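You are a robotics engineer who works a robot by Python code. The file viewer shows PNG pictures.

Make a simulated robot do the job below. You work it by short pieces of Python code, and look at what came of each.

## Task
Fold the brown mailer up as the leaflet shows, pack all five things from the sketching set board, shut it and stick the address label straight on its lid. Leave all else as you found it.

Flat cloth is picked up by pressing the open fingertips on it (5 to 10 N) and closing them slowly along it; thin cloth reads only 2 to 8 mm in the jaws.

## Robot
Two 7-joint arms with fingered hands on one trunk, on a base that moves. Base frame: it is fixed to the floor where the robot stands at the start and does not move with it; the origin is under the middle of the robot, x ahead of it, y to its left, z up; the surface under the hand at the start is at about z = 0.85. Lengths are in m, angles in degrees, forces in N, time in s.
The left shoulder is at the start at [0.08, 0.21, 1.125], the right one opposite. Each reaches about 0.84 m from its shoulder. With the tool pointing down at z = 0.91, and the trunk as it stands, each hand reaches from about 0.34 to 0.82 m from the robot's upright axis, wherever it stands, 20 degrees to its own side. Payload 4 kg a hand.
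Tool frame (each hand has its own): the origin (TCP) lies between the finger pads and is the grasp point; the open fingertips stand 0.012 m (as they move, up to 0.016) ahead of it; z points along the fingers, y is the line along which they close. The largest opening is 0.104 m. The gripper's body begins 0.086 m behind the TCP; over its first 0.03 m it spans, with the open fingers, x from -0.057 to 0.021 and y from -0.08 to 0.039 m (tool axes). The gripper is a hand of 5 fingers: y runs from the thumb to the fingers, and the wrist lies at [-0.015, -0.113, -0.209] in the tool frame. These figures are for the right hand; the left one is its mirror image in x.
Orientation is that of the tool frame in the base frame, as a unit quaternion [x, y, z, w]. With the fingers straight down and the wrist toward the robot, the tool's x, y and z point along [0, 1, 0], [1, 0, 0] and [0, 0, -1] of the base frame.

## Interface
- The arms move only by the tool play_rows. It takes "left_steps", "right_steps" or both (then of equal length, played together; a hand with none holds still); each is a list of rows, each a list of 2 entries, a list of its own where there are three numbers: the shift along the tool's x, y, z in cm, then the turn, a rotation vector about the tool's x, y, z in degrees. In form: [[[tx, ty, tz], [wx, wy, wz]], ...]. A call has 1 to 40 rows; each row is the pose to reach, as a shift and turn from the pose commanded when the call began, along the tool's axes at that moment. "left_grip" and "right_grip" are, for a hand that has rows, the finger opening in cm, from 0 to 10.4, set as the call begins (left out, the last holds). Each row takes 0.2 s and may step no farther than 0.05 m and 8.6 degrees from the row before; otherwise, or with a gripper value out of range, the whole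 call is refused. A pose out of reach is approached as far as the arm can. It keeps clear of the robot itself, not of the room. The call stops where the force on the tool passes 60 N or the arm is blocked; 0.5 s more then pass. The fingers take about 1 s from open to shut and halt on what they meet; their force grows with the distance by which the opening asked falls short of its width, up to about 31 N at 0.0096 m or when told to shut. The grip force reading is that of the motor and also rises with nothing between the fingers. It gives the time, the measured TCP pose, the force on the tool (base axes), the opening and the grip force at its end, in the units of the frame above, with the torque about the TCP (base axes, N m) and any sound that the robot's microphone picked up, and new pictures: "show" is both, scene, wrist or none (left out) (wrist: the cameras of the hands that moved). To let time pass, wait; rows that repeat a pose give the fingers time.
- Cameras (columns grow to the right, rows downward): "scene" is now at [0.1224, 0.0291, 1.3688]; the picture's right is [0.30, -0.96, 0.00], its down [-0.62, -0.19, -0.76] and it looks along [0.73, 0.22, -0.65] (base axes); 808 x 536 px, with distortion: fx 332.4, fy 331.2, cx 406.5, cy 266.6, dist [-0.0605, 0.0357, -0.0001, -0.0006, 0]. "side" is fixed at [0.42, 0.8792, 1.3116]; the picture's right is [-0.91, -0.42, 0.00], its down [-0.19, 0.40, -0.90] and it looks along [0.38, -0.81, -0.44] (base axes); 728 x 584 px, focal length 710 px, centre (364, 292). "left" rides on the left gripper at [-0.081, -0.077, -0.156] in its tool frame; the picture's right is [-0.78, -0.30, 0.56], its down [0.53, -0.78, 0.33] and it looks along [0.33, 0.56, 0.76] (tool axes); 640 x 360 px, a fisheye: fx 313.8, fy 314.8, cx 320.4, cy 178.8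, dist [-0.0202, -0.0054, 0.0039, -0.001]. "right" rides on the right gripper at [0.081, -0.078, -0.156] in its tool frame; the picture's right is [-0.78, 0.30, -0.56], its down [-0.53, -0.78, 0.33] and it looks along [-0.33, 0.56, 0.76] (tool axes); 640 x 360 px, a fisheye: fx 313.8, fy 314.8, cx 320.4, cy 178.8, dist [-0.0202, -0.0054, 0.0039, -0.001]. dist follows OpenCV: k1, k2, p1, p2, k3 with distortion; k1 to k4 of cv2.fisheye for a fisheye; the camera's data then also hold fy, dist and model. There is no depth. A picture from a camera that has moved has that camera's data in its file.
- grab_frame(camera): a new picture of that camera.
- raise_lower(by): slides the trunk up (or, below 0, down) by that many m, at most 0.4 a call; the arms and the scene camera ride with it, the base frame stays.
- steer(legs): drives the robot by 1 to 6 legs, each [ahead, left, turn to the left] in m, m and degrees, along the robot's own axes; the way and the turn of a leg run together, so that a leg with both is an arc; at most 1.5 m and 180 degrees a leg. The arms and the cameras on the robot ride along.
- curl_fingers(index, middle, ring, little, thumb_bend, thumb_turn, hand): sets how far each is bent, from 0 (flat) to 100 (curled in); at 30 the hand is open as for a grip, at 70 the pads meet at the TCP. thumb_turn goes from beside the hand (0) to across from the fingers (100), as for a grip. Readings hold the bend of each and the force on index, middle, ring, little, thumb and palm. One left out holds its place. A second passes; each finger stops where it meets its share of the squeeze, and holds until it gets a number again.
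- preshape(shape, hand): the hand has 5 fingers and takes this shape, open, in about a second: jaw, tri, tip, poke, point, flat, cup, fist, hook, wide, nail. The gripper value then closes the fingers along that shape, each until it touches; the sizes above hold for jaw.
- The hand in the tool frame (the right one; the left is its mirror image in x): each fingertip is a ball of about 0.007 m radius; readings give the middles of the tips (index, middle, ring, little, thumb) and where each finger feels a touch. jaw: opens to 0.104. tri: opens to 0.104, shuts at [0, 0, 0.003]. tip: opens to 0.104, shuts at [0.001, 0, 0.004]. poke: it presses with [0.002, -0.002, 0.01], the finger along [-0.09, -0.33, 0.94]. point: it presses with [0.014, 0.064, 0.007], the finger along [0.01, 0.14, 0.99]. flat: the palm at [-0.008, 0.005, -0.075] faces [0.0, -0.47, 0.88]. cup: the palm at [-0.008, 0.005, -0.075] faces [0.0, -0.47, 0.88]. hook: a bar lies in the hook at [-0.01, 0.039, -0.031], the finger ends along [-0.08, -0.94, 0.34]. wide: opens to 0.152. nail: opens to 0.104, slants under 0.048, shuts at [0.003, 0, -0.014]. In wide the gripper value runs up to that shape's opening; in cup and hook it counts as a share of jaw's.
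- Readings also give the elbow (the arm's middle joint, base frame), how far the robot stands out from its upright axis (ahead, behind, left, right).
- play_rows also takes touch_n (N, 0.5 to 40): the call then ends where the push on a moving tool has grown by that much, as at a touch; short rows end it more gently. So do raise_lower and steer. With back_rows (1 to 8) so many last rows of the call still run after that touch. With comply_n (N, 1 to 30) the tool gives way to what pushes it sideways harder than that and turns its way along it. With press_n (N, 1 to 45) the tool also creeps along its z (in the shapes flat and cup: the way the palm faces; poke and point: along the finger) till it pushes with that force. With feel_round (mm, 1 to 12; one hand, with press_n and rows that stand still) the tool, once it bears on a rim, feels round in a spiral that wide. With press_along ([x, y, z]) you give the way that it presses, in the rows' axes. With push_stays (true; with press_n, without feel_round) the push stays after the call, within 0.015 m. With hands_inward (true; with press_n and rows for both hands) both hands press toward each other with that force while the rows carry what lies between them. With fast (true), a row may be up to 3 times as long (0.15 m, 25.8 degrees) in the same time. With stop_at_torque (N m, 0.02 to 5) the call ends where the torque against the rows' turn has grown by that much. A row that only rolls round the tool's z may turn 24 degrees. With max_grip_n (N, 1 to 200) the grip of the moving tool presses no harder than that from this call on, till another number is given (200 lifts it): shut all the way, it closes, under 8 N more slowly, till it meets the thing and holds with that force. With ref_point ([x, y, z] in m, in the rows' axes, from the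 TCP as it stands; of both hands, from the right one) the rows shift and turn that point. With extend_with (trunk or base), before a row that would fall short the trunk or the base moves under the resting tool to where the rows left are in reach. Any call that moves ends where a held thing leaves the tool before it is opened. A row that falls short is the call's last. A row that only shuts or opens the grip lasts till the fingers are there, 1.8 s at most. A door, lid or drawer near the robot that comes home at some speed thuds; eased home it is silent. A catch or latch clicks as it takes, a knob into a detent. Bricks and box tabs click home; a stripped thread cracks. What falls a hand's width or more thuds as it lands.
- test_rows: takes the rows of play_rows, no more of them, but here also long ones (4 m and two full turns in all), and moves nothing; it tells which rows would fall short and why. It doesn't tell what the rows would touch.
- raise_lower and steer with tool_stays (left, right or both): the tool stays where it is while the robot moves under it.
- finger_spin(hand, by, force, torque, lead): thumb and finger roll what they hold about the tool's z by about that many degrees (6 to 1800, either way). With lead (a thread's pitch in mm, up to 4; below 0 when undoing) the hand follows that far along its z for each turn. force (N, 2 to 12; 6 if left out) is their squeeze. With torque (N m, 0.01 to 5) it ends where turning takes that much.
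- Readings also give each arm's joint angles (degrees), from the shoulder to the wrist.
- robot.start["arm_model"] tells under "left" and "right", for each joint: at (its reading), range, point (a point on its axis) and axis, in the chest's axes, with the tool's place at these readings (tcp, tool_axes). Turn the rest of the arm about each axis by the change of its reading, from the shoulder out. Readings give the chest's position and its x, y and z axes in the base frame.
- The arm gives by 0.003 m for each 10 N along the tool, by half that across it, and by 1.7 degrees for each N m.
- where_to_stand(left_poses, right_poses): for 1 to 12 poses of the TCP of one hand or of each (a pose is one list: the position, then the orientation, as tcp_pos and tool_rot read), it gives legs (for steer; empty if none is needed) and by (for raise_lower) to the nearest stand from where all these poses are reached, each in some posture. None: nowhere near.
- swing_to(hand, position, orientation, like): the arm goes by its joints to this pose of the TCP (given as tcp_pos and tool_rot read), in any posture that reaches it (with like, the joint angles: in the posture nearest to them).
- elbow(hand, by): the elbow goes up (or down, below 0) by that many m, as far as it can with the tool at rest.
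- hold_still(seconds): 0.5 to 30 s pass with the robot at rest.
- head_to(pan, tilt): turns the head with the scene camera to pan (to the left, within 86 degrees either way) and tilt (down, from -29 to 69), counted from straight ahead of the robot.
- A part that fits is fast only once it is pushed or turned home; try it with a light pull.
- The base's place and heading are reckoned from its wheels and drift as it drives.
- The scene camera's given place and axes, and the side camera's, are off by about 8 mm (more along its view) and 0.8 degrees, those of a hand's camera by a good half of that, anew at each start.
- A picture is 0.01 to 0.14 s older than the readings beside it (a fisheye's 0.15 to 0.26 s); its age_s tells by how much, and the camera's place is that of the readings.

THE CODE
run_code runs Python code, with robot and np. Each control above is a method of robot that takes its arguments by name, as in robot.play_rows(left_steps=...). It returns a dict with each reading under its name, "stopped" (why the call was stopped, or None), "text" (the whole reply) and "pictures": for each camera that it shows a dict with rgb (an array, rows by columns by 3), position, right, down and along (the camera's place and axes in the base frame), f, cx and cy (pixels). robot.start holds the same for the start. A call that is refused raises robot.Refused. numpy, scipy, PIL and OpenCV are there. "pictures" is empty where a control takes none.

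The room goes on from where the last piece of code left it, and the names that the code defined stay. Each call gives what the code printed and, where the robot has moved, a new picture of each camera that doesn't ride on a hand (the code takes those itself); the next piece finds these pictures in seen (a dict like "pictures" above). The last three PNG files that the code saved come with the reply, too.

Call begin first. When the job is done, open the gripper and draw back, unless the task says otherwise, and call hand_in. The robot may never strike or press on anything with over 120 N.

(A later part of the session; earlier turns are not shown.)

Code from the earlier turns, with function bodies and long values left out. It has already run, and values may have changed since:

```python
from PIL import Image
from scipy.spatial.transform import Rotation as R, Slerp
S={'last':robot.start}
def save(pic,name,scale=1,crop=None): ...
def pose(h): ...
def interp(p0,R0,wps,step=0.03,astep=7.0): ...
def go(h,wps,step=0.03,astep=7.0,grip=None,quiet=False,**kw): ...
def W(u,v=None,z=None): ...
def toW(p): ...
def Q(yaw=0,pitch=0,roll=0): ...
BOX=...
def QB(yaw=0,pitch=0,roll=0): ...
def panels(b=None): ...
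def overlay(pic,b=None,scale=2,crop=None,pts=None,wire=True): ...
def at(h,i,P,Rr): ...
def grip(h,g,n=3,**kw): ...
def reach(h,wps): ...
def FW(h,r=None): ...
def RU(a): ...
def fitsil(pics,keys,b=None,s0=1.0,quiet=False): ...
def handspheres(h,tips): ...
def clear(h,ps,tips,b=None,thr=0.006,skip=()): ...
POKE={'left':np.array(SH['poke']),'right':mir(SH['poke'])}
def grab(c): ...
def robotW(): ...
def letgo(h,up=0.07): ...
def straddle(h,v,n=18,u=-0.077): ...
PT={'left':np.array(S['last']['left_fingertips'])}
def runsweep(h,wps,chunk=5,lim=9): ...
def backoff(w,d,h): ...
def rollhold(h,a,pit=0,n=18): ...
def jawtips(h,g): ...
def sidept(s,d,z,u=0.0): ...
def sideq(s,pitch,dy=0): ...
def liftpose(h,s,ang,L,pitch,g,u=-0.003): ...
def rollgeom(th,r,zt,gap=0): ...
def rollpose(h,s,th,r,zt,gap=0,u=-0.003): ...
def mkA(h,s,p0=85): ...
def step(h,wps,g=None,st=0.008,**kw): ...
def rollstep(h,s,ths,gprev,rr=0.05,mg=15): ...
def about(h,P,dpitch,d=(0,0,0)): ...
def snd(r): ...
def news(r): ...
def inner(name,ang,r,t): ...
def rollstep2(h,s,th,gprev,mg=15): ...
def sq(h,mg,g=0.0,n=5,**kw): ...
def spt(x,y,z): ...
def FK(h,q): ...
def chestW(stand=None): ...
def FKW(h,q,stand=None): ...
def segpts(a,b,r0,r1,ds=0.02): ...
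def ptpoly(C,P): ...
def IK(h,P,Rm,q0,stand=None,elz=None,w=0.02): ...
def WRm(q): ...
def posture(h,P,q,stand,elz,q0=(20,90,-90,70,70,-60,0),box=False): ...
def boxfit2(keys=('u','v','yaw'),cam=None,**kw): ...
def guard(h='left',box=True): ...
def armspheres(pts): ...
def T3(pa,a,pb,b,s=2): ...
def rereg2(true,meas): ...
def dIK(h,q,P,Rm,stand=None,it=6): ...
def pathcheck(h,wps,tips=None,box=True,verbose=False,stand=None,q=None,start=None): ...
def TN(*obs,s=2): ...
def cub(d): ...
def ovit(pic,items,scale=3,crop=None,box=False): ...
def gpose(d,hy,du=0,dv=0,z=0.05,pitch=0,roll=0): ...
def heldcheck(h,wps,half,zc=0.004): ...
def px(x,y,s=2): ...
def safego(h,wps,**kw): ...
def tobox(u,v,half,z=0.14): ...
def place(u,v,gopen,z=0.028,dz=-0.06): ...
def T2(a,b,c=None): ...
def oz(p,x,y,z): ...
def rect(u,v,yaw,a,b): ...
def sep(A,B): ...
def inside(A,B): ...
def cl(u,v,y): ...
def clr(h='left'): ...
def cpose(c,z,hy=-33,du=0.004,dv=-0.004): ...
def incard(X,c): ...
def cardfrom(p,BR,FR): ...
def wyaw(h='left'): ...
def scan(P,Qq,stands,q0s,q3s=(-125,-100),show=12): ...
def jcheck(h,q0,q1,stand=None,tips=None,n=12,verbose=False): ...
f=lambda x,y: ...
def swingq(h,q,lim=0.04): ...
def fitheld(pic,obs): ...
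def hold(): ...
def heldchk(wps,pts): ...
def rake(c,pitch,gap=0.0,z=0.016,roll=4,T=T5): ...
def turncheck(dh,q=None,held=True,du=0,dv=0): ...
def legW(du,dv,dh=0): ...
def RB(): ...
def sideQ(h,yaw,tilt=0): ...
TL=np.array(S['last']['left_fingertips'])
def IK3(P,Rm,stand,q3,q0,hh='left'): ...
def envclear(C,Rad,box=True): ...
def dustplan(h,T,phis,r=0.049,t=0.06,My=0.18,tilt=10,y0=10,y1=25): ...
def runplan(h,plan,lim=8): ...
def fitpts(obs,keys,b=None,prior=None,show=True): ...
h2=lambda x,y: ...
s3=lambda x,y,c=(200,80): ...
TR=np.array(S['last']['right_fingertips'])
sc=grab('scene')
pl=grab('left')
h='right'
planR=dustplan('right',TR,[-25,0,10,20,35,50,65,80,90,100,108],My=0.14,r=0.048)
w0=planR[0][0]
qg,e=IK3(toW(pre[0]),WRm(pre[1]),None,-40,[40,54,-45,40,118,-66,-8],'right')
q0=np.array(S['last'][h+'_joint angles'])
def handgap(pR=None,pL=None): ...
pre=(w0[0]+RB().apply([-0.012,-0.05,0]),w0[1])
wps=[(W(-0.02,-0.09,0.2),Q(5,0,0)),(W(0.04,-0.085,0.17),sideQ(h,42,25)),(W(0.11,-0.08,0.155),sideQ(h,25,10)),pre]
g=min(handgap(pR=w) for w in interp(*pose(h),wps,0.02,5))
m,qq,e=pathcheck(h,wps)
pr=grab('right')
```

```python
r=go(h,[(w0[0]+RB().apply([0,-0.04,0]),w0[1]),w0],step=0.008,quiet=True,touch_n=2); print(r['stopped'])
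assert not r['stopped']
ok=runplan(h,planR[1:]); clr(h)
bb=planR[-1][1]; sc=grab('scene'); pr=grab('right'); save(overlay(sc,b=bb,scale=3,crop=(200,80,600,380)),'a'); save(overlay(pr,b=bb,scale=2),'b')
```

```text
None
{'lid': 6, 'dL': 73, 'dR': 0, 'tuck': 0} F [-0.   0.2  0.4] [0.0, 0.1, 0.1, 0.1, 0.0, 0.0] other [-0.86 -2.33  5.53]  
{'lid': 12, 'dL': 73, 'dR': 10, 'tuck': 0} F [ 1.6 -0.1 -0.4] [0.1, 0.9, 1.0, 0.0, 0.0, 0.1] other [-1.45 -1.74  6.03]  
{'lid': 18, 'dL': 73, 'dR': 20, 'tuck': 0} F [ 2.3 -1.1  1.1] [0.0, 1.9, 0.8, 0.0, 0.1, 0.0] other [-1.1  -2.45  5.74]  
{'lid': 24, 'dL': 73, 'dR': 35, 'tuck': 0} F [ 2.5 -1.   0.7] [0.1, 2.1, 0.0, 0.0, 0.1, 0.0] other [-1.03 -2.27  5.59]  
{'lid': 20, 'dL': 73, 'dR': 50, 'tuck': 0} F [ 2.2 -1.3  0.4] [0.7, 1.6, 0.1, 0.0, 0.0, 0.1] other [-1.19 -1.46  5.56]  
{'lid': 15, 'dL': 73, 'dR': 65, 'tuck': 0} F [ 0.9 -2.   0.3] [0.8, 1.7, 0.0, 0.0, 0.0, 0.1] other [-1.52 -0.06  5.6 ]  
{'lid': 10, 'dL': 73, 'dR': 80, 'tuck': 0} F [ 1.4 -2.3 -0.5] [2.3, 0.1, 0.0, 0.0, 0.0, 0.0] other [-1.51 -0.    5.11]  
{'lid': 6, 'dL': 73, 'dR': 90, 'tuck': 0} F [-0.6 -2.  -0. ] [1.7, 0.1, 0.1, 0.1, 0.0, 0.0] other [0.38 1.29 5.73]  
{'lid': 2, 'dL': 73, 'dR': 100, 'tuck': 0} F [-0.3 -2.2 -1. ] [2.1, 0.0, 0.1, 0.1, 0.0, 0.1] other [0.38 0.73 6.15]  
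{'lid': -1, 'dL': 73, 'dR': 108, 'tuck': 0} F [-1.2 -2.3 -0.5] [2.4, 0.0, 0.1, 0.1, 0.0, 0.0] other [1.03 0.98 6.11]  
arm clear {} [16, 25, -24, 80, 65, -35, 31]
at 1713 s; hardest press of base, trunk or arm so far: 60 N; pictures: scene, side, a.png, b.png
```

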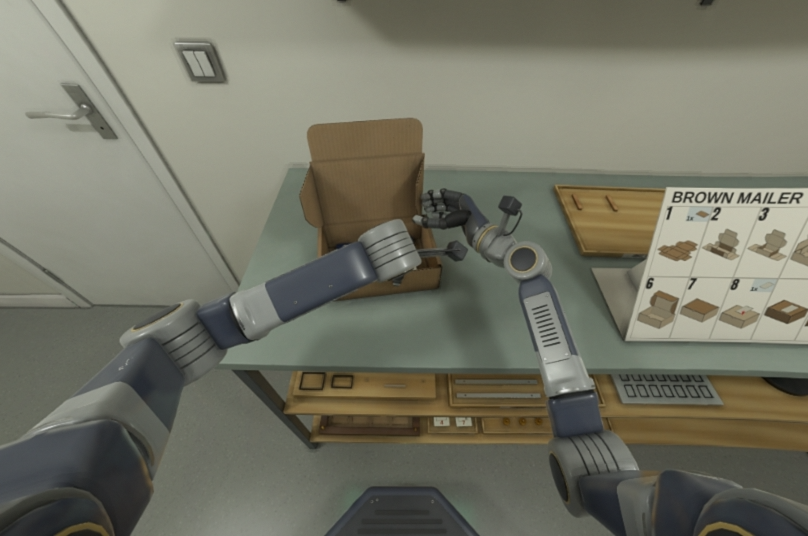

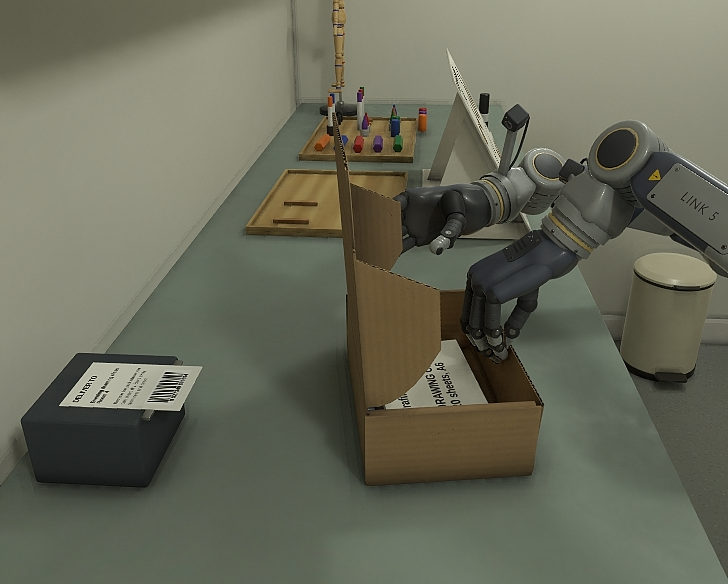

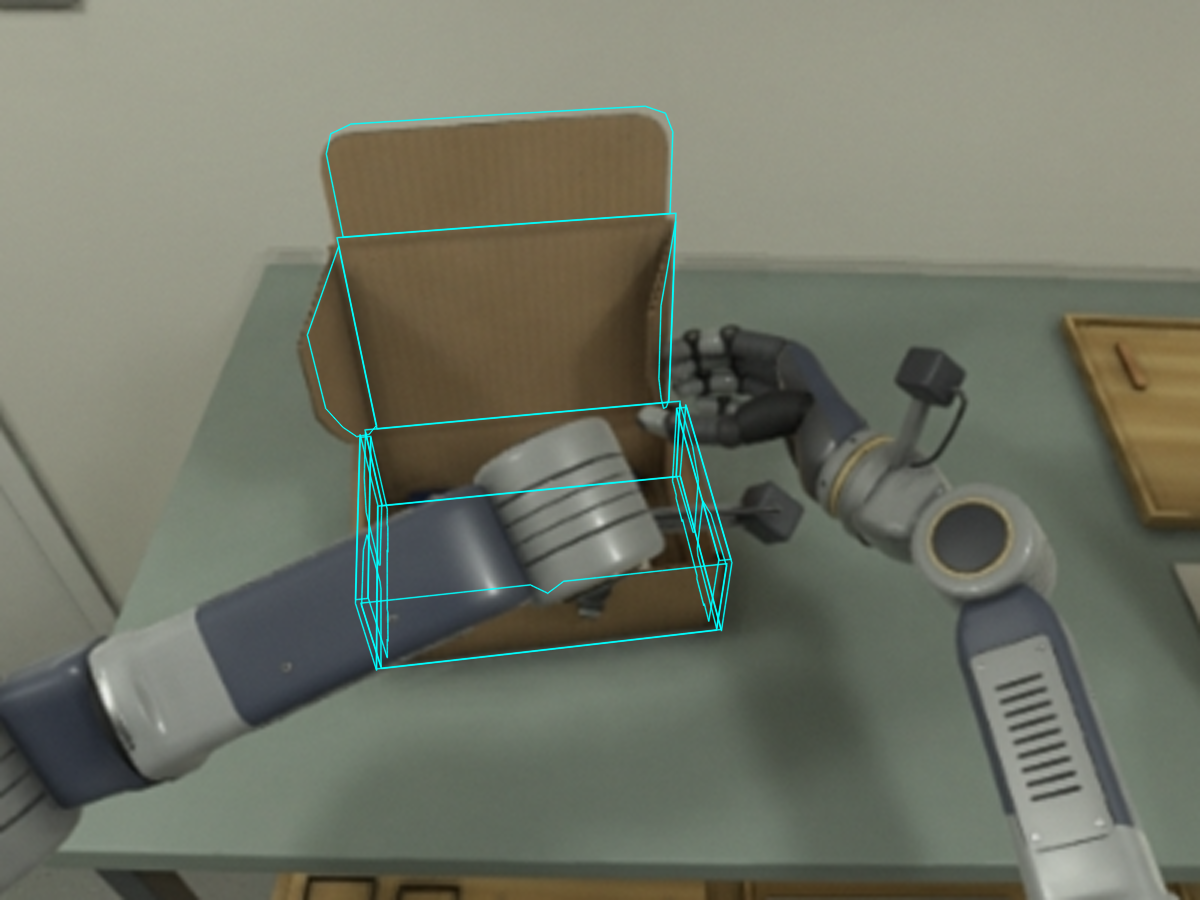

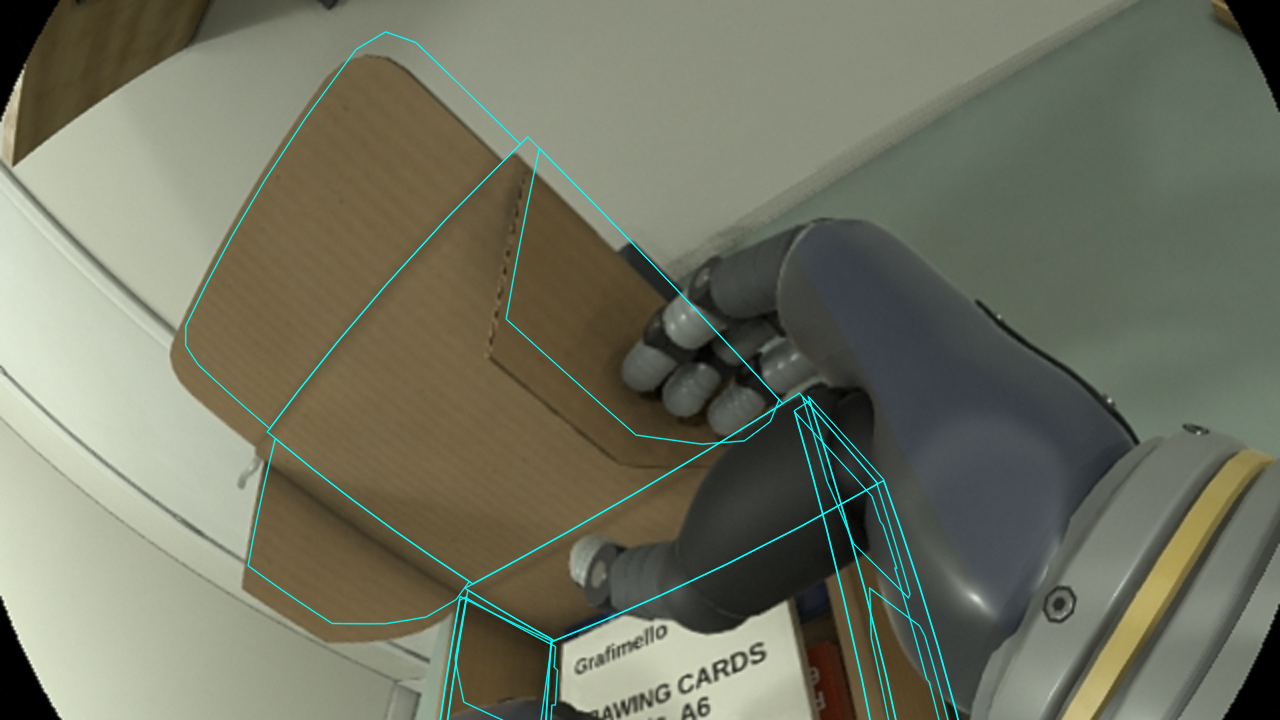

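```python
p,q=pose(h); go(h,[(p+RB().apply([-0.005,-0.03,0]),q),(p+RB().apply([-0.005,-0.07,0.02]),q)],step=0.008,quiet=True); clr(h)
letgo('left',up=0.09)
safego('left',[(W(-0.1,0.3,0.2),Q(-10,0,0))],lim=0.015,step=0.03)
BOX.update(dR=73,front=85)
sc=grab('scene'); pr=grab('right'); fitsil([sc,pr],['u','v','yaw','lid','dL','dR'])
save(overlay(sc,scale=3,crop=(200,80,600,380)),'a'); save(overlay(pr,scale=2),'b')
```

```text
arm clear {} [24, 29, -22, 79, 71, -44, 26]
path {'box': [0.192, 0.07]} err 0.0 q [60, 59, -58, 126, 52, -102, 33] el [-0.32  0.53  0.21]
 at [-0.1022  0.2971  0.1988] [61, 61, -60, 127, 53, -102, 35]  
sil {'u': 0.079, 'v': 0.129, 'yaw': 6.5, 'lid': 5.9, 'dL': 73.1, 'dR': 74.5}
at 1727 s; hardest press of base, trunk or arm so far: 60 N; pictures: scene, side, a.png, b.png
```

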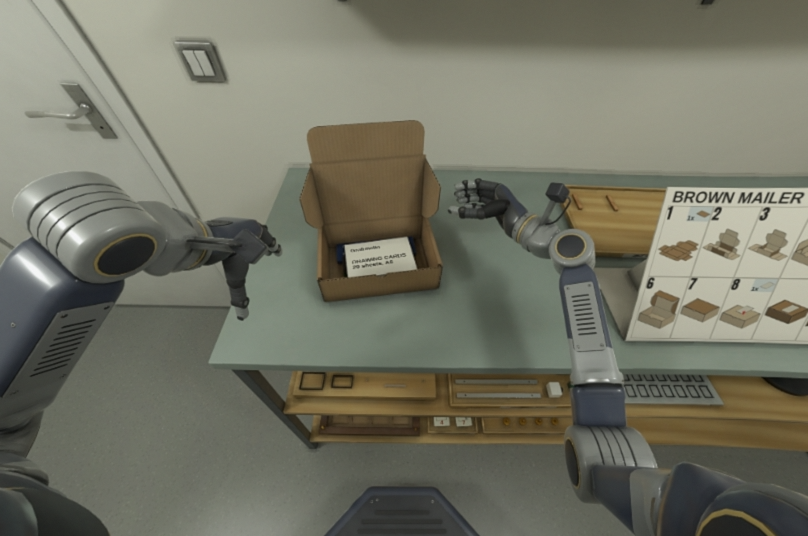

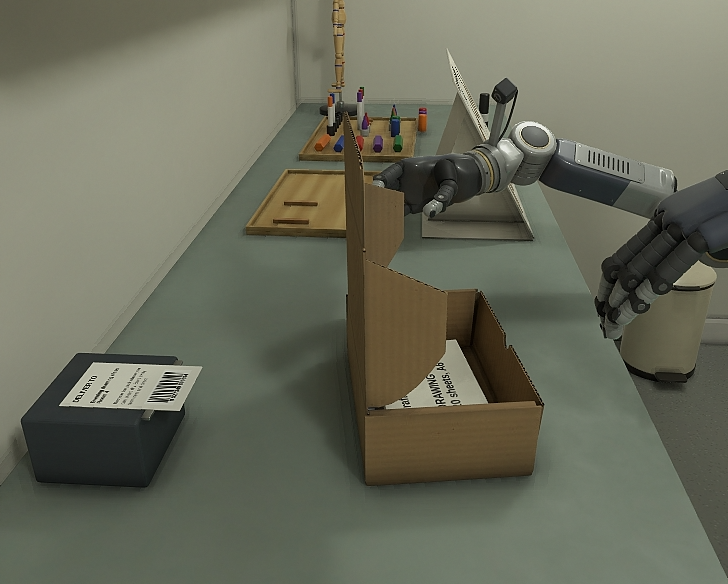

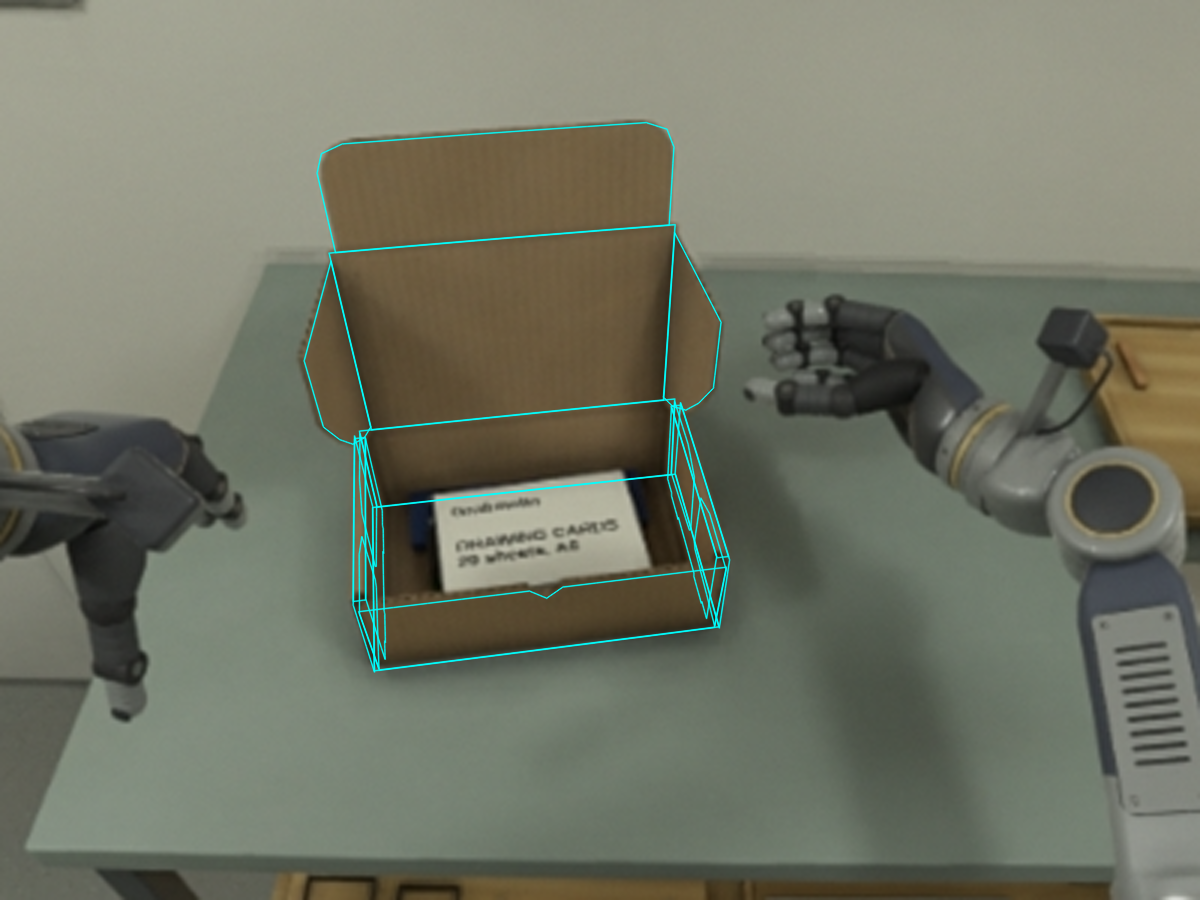

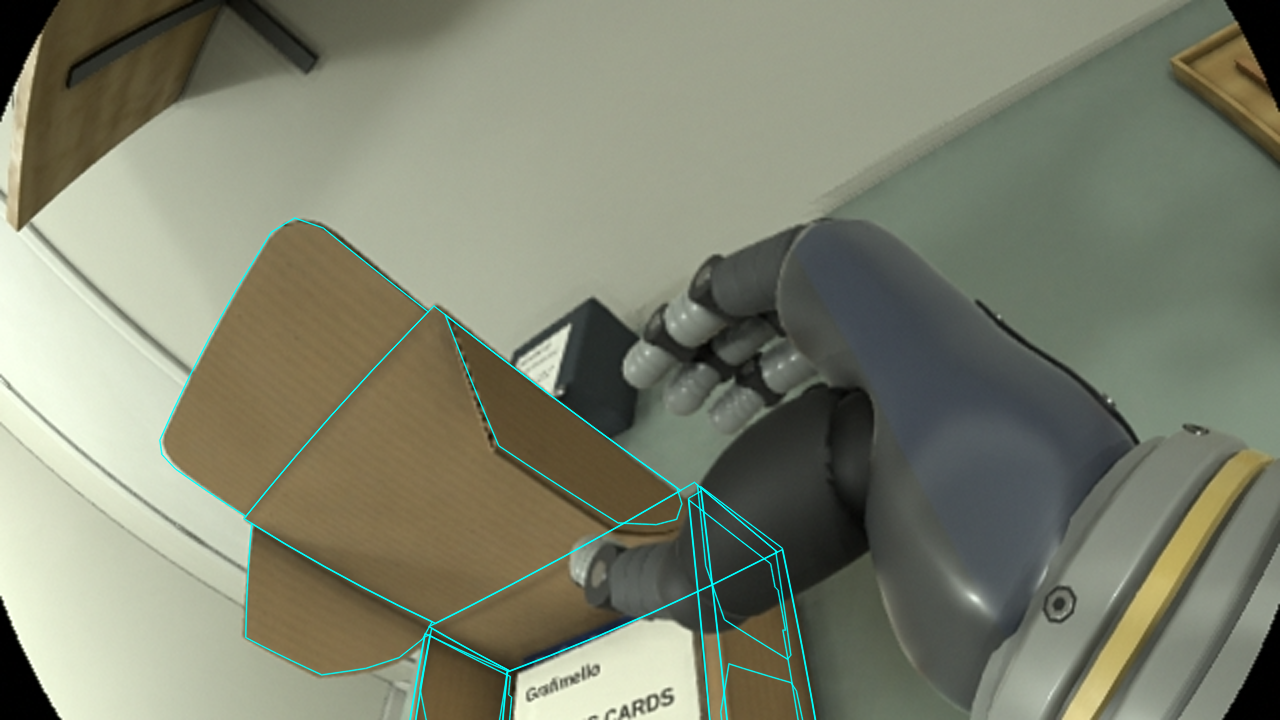

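```python
import inspect
print(BOX,TL,TR,POKE,PT)
p=grab('scene'); save(p,'scene.png',2,(200,80,600,380))
p2=grab('side'); save(p2,'side.png',1.5)
```

```text
{'u': np.float64(0.07900000000000001), 'v': np.float64(0.129), 'yaw': np.float64(6.5), 'z': 0.0015, 'roll': 0, 'pitch': 0, 'front': 85, 'back': 85.5, 'lid': np.float64(5.875), 'tuck': 0, 'eFL': 90, 'eFR': 90, 'eBL': 90, 'eBR': 90, 'sL': 90, 'sR': 90, 'tL': 90, 'tR': 90, 'iL': 90, 'iR': 90, 'dL': np.float64(73.12347183424926), 'dR': np.float64(74.5)} [[-0.006   0.0318  0.0042]
 [ 0.0106  0.032   0.0042]
 [ 0.0276  0.0339 -0.0008]
 [ 0.0412  0.0341 -0.0121]
 [-0.0009 -0.0334  0.0029]] [[ 0.0063  0.0309  0.0044]
 [-0.0112  0.0318  0.0039]
 [-0.0278  0.0331 -0.0004]
 [-0.042   0.0355 -0.0122]
 [-0.0002 -0.0325  0.0035]] {'left': array([[-0.0016,  0.0029,  0.0034],
       [ 0.0085, -0.0034, -0.0451],
       [ 0.0253, -0.0063, -0.0518],
       [ 0.0377, -0.0079, -0.0566],
       [-0.0108,  0.0016, -0.0391]]), 'right': array([[ 0.0016,  0.0029,  0.0034],
       [-0.0085, -0.0034, -0.0451],
       [-0.0253, -0.0063, -0.0518],
       [-0.0377, -0.0079, -0.0566],
       [ 0.0108,  0.0016, -0.0391]])} {'left': array([[-0.0085,  0.074 , -0.0054],
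       [ 0.0087, -0.007 , -0.0576],
       [ 0.0251, -0.0104, -0.0631],
       [ 0.0374, -0.0099, -0.0668],
       [-0.0185,  0.0298, -0.0269]]), 'right': array([[ 0.0085,  0.074 , -0.0054],
       [-0.0087, -0.007 , -0.0576],
       [-0.0251, -0.0104, -0.0631],
       [-0.0374, -0.0099, -0.0668],
       [ 0.0185,  0.0298, -0.0269]])}
at 1727 s; hardest press of base, trunk or arm so far: 60 N; pictures: scene.png, side.png
```

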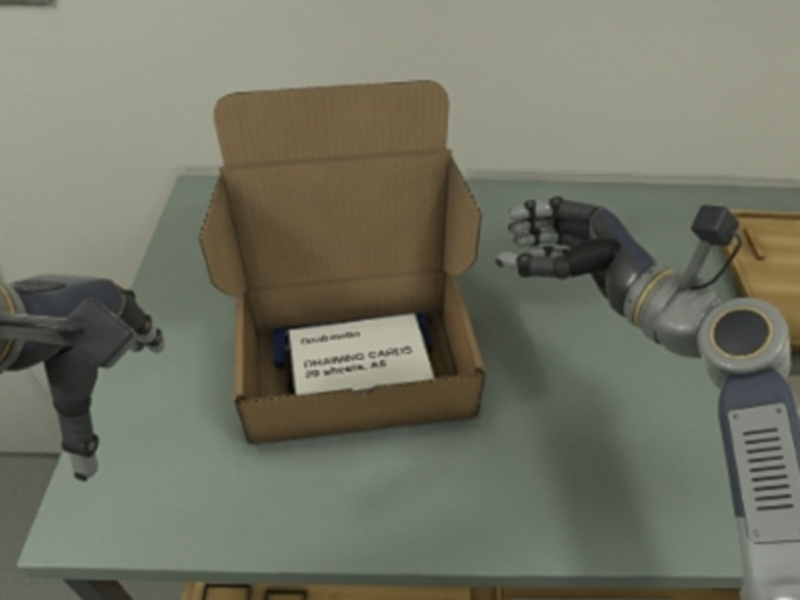

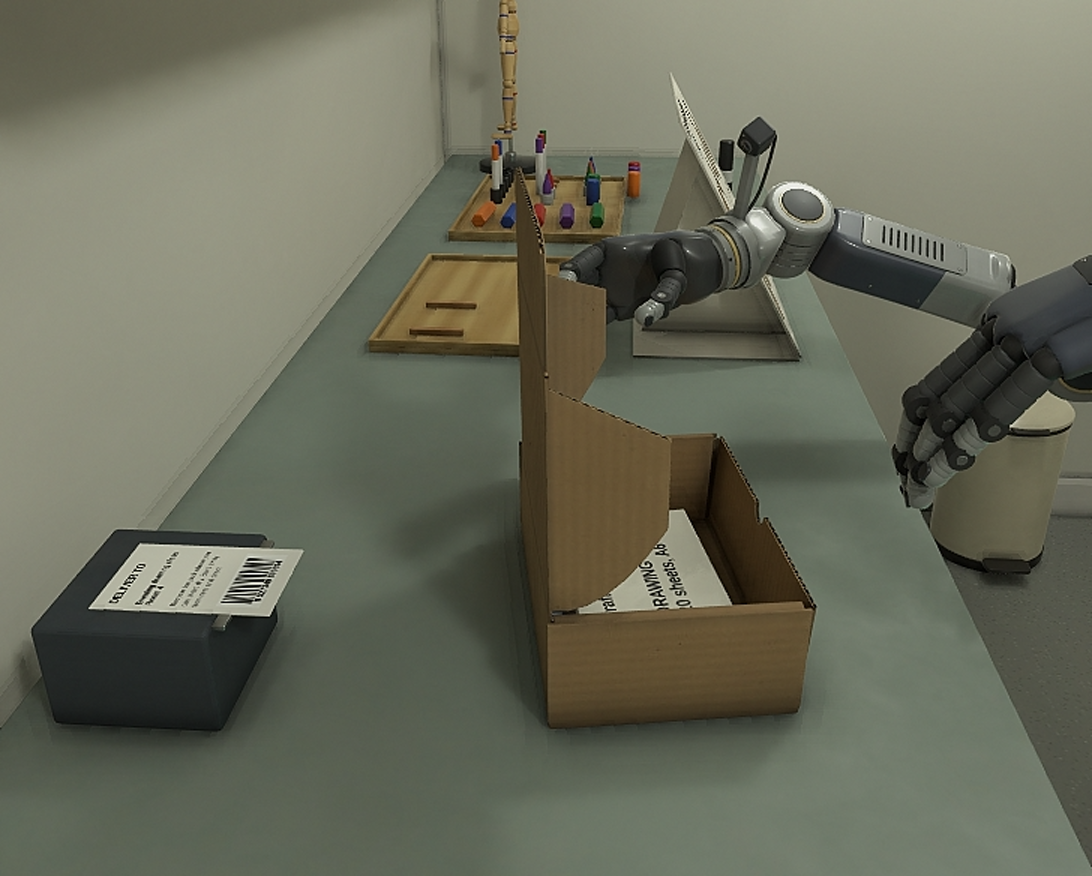

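```python
h='left'
ps=grab('scene'); pr=grab('right'); pl=grab('left')
b=dict(BOX); fitsil([ps,pr,pl],['u','v','yaw','lid','tuck'],b)
TL0=np.array([[-0.006,0.008,0.004],[0.011,0.008,0.004],[0.027,0.009,0],[0.042,0.011,-0.012],[0,-0.009,0.003]])
def tuckpose(lid,phi,lead=0,r=0.052,t=0.0,b0=None):
    bb=dict(b0 or BOX); bb['lid']=lid; bb['tuck']=phi; panels(bb); o,M=panels.FR['tuck']; P=o+M@np.array([r,t,0])
    ab=bb['back']+lid+phi-90
    return at('left',[0.001,0,0.0035],P,QB(0,ab+lead)),bb
KEY=np.array([(5.9,0,0),(8,12,8),(4,30,5),(-2,50,2),(-8,75,-2),(-12,98,-5)])
p0=tuckpose(*KEY[0])[0]; pa=(p0[0]+[0,0,0.06],p0[1]); pc,qc=pose('left')
wps=[(pc+[0,0,0.15],qc),pa]
m,q,e=pathcheck('left',wps,verbose=True)
m,q,e=pathcheck('left',[tuckpose(*k)[0] for k in KEY],tips=TL0,box=False,verbose=True,q=q,start=pa)
for k in KEY:
    w,bb=tuckpose(*k); print(k,clear('left',w,TL0,bb,thr=0.02),handgap(pL=w))
Image.fromarray(overlay(ps,b=b,scale=3,crop=(260,80,520,340))).save('ov.png')
```

```text
sil {'u': 0.079, 'v': 0.129, 'yaw': 6.9, 'lid': 5.9, 'tuck': -2.2}
[-0.102  0.297  0.218] [  59   64  -56  126   57 -104   36] [-0.31  0.53  0.23] {}
[-0.102  0.297  0.236] [  57   67  -53  124   60 -106   37] [-0.3   0.54  0.24] {}
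[-0.102  0.297  0.255] [  56   71  -49  123   63 -108   39] [-0.29  0.54  0.26] {}
[-0.102  0.297  0.274] [  54   74  -46  121   66 -110   39] [-0.28  0.54  0.27] {}
[-0.102  0.297  0.293] [  53   77  -44  120   69 -112   40] [-0.27  0.54  0.29] {}
[-0.102  0.297  0.311] [  52   80  -41  117   71 -113   41] [-0.26  0.53  0.3 ] {}
[-0.102  0.297  0.33 ] [  51   84  -39  115   73 -115   41] [-0.25  0.53  0.32] {}
[-0.102  0.297  0.349] [  51   88  -38  113   77 -115   42] [-0.25  0.54  0.34] {}
[-0.086  0.287  0.349] [  48   89  -40  110   74 -113   43] [-0.24  0.53  0.35] {}
[-0.069  0.277  0.349] [  46   89  -43  107   71 -112   43] [-0.23  0.52  0.35] {}
[-0.053  0.267  0.349] [  43   90  -45  104   69 -110   44] [-0.22  0.51  0.36] {}
[-0.037  0.257  0.349] [  41   91  -47  101   67 -109   45] [-0.21  0.5   0.36] {}
[-0.02   0.247  0.349] [  38   92  -49   98   65 -107   45] [-0.21  0.49  0.37] {}
[-0.004  0.237  0.349] [  36   93  -50   95   63 -106   45] [-0.2   0.48  0.37] {}
[0.012 0.227 0.349] [  33   94  -52   91   62 -104   46] [-0.19  0.47  0.37] {}
[0.029 0.217 0.349] [  30   94  -54   87   60 -103   46] [-0.18  0.46  0.38] {}
[0.045 0.207 0.349] [  28   95  -55   83   59 -102   46] [-0.18  0.45  0.38] {'box': (np.float64(0.224), np.float64(0.054))}
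[0.061 0.197 0.349] [  25   96  -56   78   57 -100   46] [-0.17  0.43  0.39] {'box': (np.float64(0.214), np.float64(0.043))}
[0.078 0.187 0.349] [ 22  97 -58  73  56 -98  46] [-0.16  0.42  0.39] {'box': (np.float64(0.205), np.float64(0.036))}
[0.094 0.177 0.349] [ 19  98 -59  68  55 -97  45] [-0.16  0.4   0.4 ] {'box': (np.float64(0.197), np.float64(0.033))}
[0.11  0.167 0.349] [ 16  98 -60  63  53 -95  45] [-0.16  0.39  0.4 ] {'box': (np.float64(0.189), np.float64(0.036))}
[0.127 0.157 0.349] [ 12  99 -61  57  52 -93  44] [-0.15  0.37  0.41] {'box': (np.float64(0.181), np.float64(0.043))}
[0.143 0.147 0.349] [  8 100 -62  50  51 -91  43] [-0.15  0.35  0.41] {'box': (np.float64(0.175), np.float64(0.053))}
[0.16  0.137 0.349] [  4 101 -63  43  50 -89  42] [-0.15  0.33  0.42] {}
path {'box': [0.169, 0.033]} err 0.0 q [4, 101, -63, 43, 50, -89, 42] el [-0.15  0.33  0.42]
[0.16  0.137 0.329] [  5  99 -64  46  50 -88  43] [-0.15  0.34  0.41] {}
[0.16  0.137 0.309] [  6  97 -65  48  49 -87  45] [-0.15  0.34  0.39] {}
[0.16  0.137 0.289] [  7  94 -65  50  48 -85  46] [-0.14  0.35  0.38] {}
[0.156 0.137 0.289] [ 10  93 -67  57  45 -85  51] [-0.15  0.36  0.37] {}
[0.152 0.136 0.288] [ 12  91 -68  64  42 -84  55] [-0.15  0.37  0.37] {}
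[0.148 0.136 0.288] [ 14  90 -70  69  38 -83  59] [-0.15  0.38  0.36] {}
[0.144 0.135 0.287] [ 16  89 -72  75  33 -82  63] [-0.15  0.39  0.36] {}
[0.14  0.135 0.287] [ 17  88 -74  79  29 -81  67] [-0.16  0.4   0.35] {}
[0.14  0.135 0.285] [ 18  87 -76  82  24 -81  70] [-0.16  0.4   0.35] {}
[0.139 0.135 0.284] [ 19  86 -78  84  20 -80  73] [-0.16  0.41  0.34] {}
[0.139 0.135 0.282] [ 19  85 -80  86  15 -79  76] [-0.16  0.41  0.34] {}
[0.14  0.135 0.279] [ 20  84 -82  87  10 -79  79] [-0.16  0.41  0.33] {}
[0.142 0.135 0.276] [ 20  82 -84  88   5 -78  82] [-0.16  0.41  0.33] {}
[0.144 0.135 0.273] [ 20  81 -87  88  -1 -78  85] [-0.17  0.41  0.32] {}
[0.146 0.136 0.267] [ 21  79 -90  88  -9 -77  90] [-0.17  0.41  0.31] {}
[0.147 0.136 0.262] [ 21  77 -93  88 -16 -77  94] [-0.17  0.41  0.3 ] {}
[0.149 0.136 0.256] [ 20  75 -96  86 -24 -78  99] [-0.17  0.41  0.29] {}
[0.15  0.136 0.251] [ 20  74 -99  84 -30 -79 103] [-0.17  0.41  0.29] {}
[0.152 0.136 0.246] [  19   72 -101   81  -35  -80  107] [-0.17  0.4   0.28] {}
[0.153 0.136 0.241] [  18   71 -103   78  -40  -81  111] [-0.17  0.4   0.27] {}
[0.154 0.137 0.236] [  17   70 -105   75  -45  -83  115] [-0.17  0.39  0.27] {}
path {} err 0.0 q [17, 70, -105, 75, -45, -83, 115] el [-0.17  0.39  0.27]
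[5.9 0.  0. ] ['tuck/index3:-1'] (0.176, 'thumb3', 'thumb3')
[ 8. 12.  8.] ['tuck/index3:-1'] (0.16, 'thumb3', 'thumb3')
[ 4. 30.  5.] ['tuck/index3:-0'] (0.153, 'thumb3', 'thumb3')
[-2. 50.  2.] ['tuck/index3:-0'] (0.139, 'cam', 'cam')
[-8. 75. -2.] ['tuck/middle3:-1'] (0.112, 'cam', 'thumb2')
[-12.  98.  -5.] ['tuck/index3:-1'] (0.077, 'cam', 'thumb3')
at 1727 s; hardest press of base, trunk or arm so far: 60 N; pictures: ov.png
```

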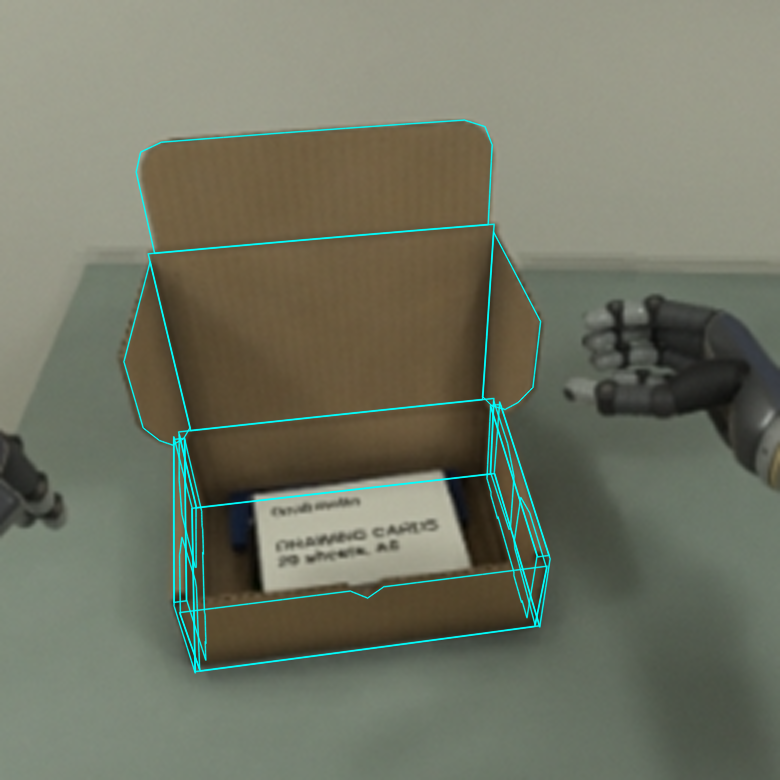

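```python
h='left'
grip(h,5.0)
safego(h,[(W(-0.02,0.27,0.27),qc),(W(0.06,0.21,0.37),QB(0,0)),(pa[0]+[0,0,0.005],pa[1])],lim=0.025,step=0.03)
clr('left')
pl=grab('left'); ps=grab('scene'); pd=grab('side'); pr=grab('right')
Image.fromarray(overlay(pl,scale=2)).save('l.png'); Image.fromarray(overlay(pr,scale=2)).save('r.png'); Image.fromarray(overlay(pd,scale=2,crop=(200,0,728,520),pts=np.array(pose(h)[0]+pose(h)[1].apply(S['last']['left_fingertips'])))).save('sd.png')
```

```text
path {'box': [0.174, 0.043]} err 0.0 q [3, 101, -59, 42, 47, -90, 40] el [-0.15  0.32  0.41]
 at [0.1582 0.135  0.3552] [4, 102, -62, 43, 49, -90, 42]  
arm clear {} [4, 102, -62, 43, 49, -90, 42]
at 1732 s; hardest press of base, trunk or arm so far: 60 N; pictures: scene, side, l.png, r.png, sd.png
```

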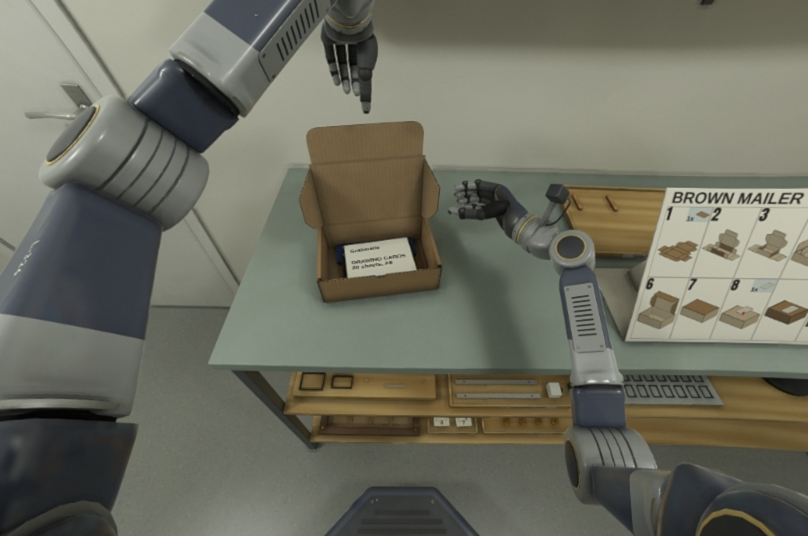

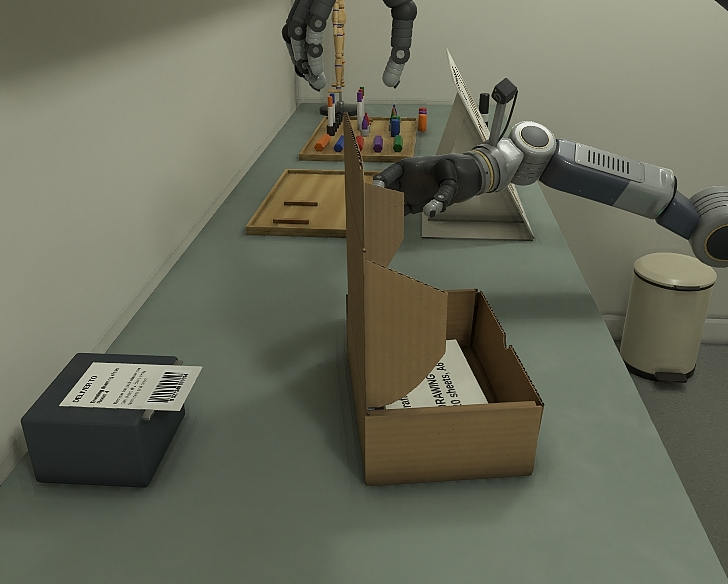

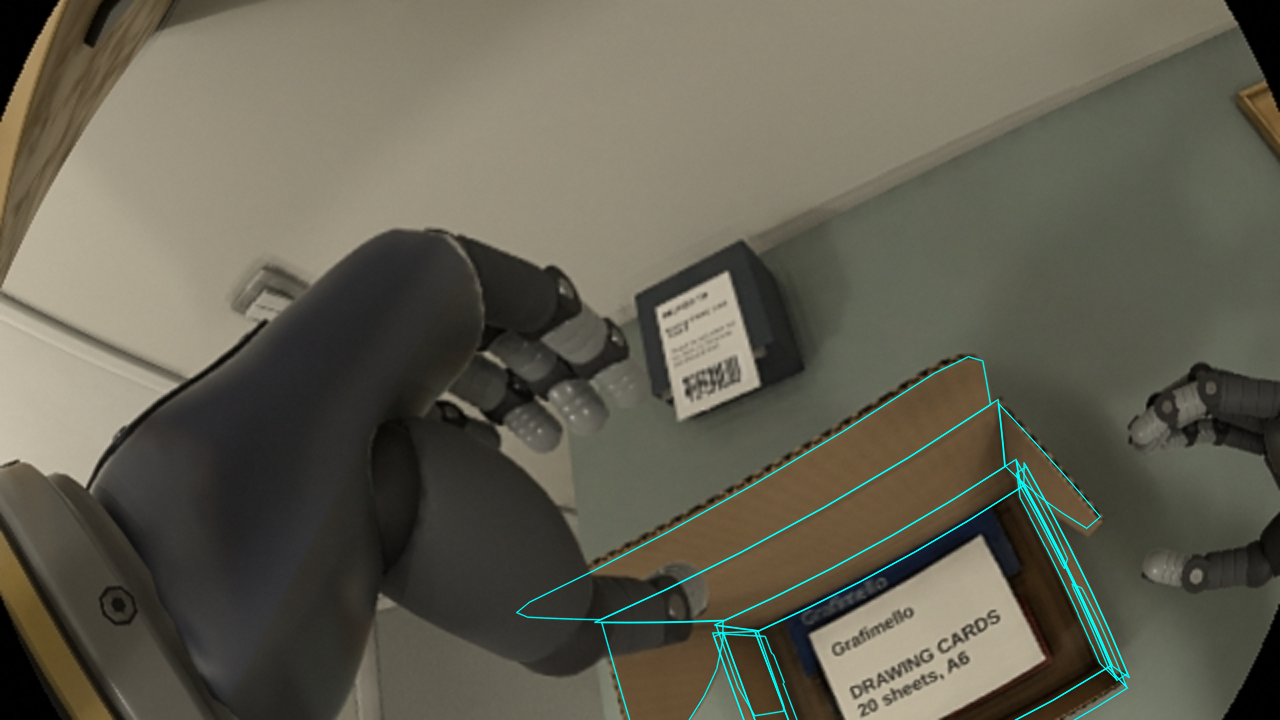

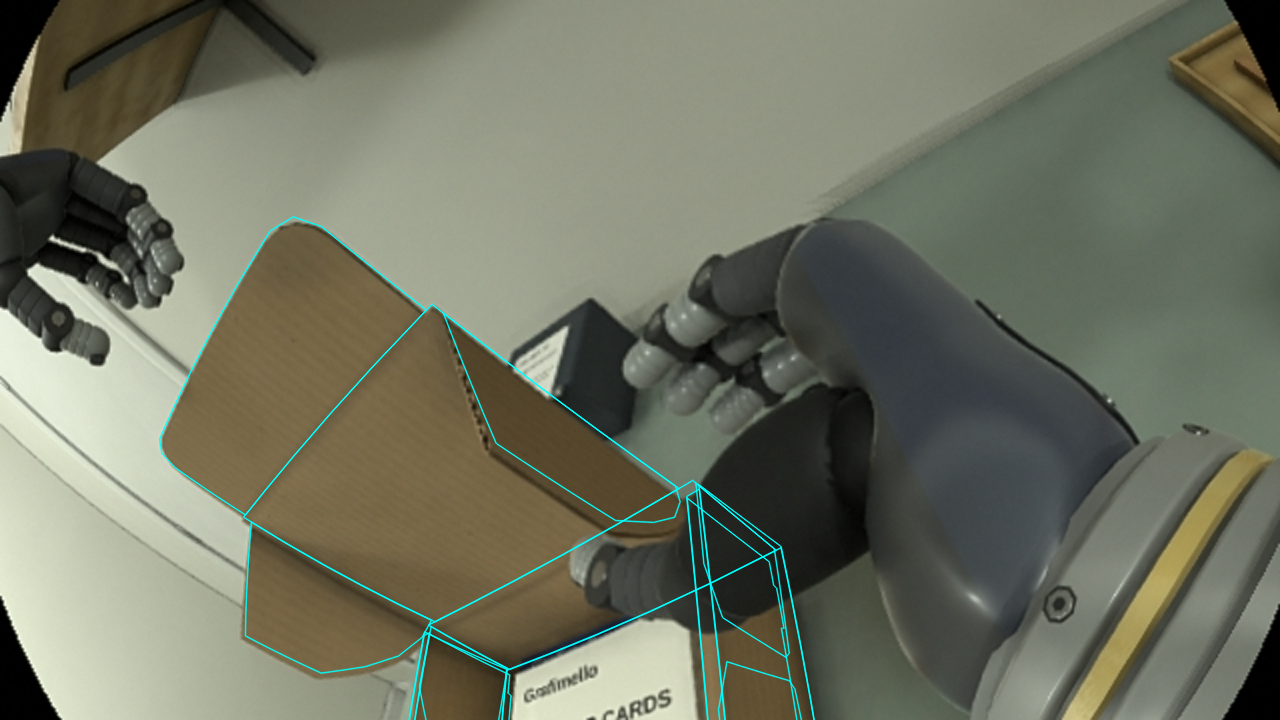

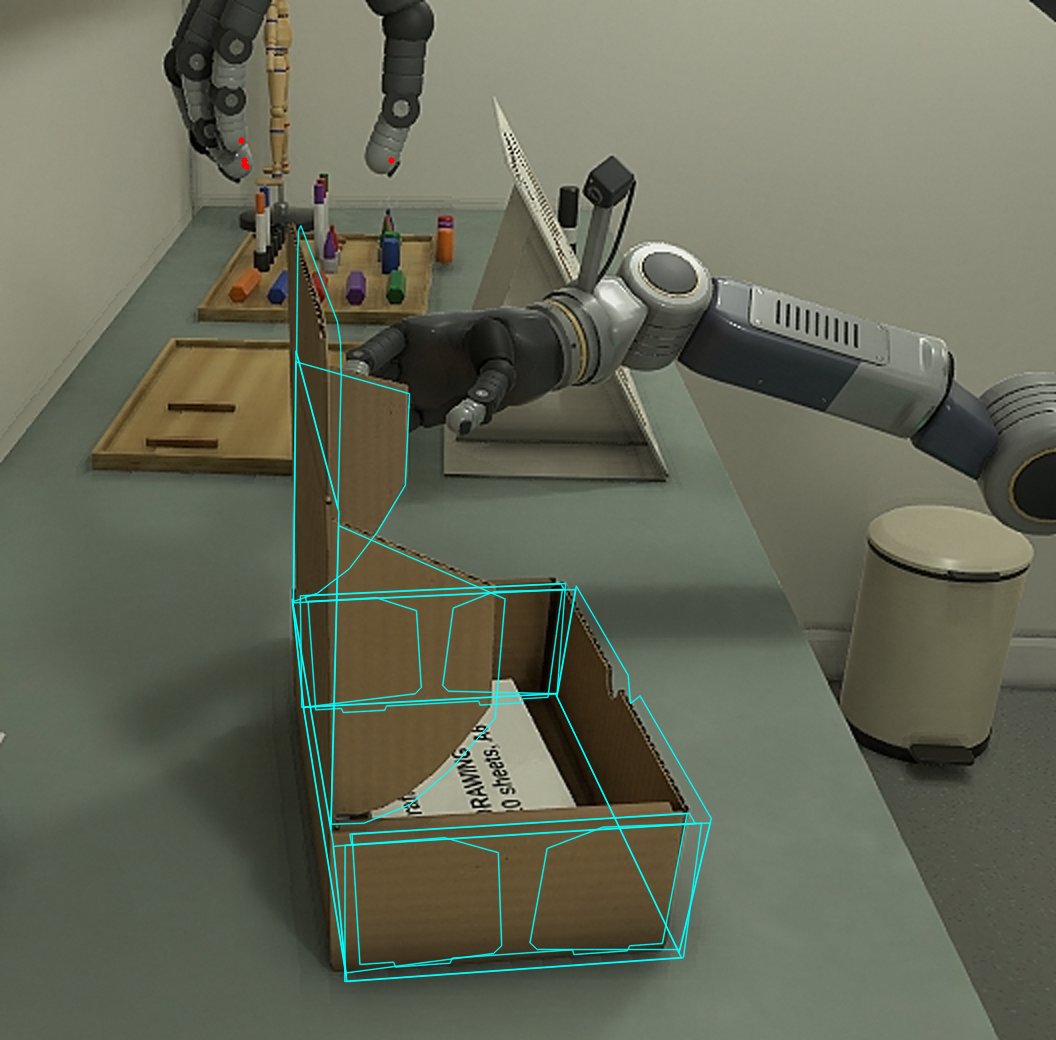

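```python
BOX['yaw']=6.7
p0=tuckpose(*KEY[0])[0]
go(h,[p0],step=0.015,touch_n=4)
sq(h,30,0.0,7)
def keyinterp(a,b_,n): return [tuple(np.array(a)+(np.array(b_)-np.array(a))*k/n) for k in range(1,n+1)]
def runtuck(keys,lim=20):
    for k in keys:
        w,bb=tuckpose(*k); r=go(h,[w],step=0.005,astep=3,quiet=True); st=r['stopped']
        Fb=R.from_euler('z',-BOX['yaw'],degrees=True).apply(FW(h)); print(np.round(k,1),'F',np.round(Fb,1),r[h+'_finger forces'],r[h+'_grip_width'],r[h+'_ft_torque'],st or '',r.get('heard') or '')
        if st or np.linalg.norm(Fb)>lim: print('ABORT'); return bb
    return bb
bb=runtuck(keyinterp(KEY[0],KEY[1],2)+keyinterp(KEY[1],KEY[2],3))
pd=grab('side'); Image.fromarray(overlay(pd,b=bb,scale=2,crop=(200,0,728,520))).save('sd.png')
```

```text
t=1734.6 stop=None
 left: tcpW=[0.1593 0.1391 0.2876] F=[-0.3  0.4 -0.1] w=0.0499 ff=[0.1, 0.1, 0.0, 0.0, 0.0, 0.1] q=[7, 93, -63, 51, 45, -87, 46] elW=[-0.14  0.35  0.38]
30 0.0 0.01 [17.1, 6.6, 3.7, 0.4, 27.9, 0.0] [ 0.01  0.09 -0.04] None
[7. 6. 4.] F [-0.7  1.6 -2.7] [17.8, 6.1, 3.3, 0.5, 28.2, 0.0] 0.0 [0.0, 0.02, -0.06]  
[ 8. 12.  8.] F [-0.6  0.4  0.4] [19.4, 5.5, 3.9, 1.1, 30.3, 0.1] 0.0 [0.02, 0.23, -0.06]  
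[ 6.7 18.   7. ] F [-1.7  2.5  3.7] [19.8, 5.8, 4.3, 1.5, 31.5, 0.1] 0.0 [0.02, 0.23, -0.01]  
[ 5.3 24.   6. ] F [-0.8  0.9  5.6] [20.2, 5.8, 4.7, 2.0, 32.2, 0.0] 0.0 [0.06, 0.27, -0.05]  
[ 4. 30.  5.] F [-2.2  0.7 11.5] [20.8, 5.3, 4.9, 1.5, 31.2, 0.0] 0.0 [0.06, 0.27, -0.05]
at 1744 s; hardest press of base, trunk or arm so far: 60 N; pictures: scene, side, sd.png
```

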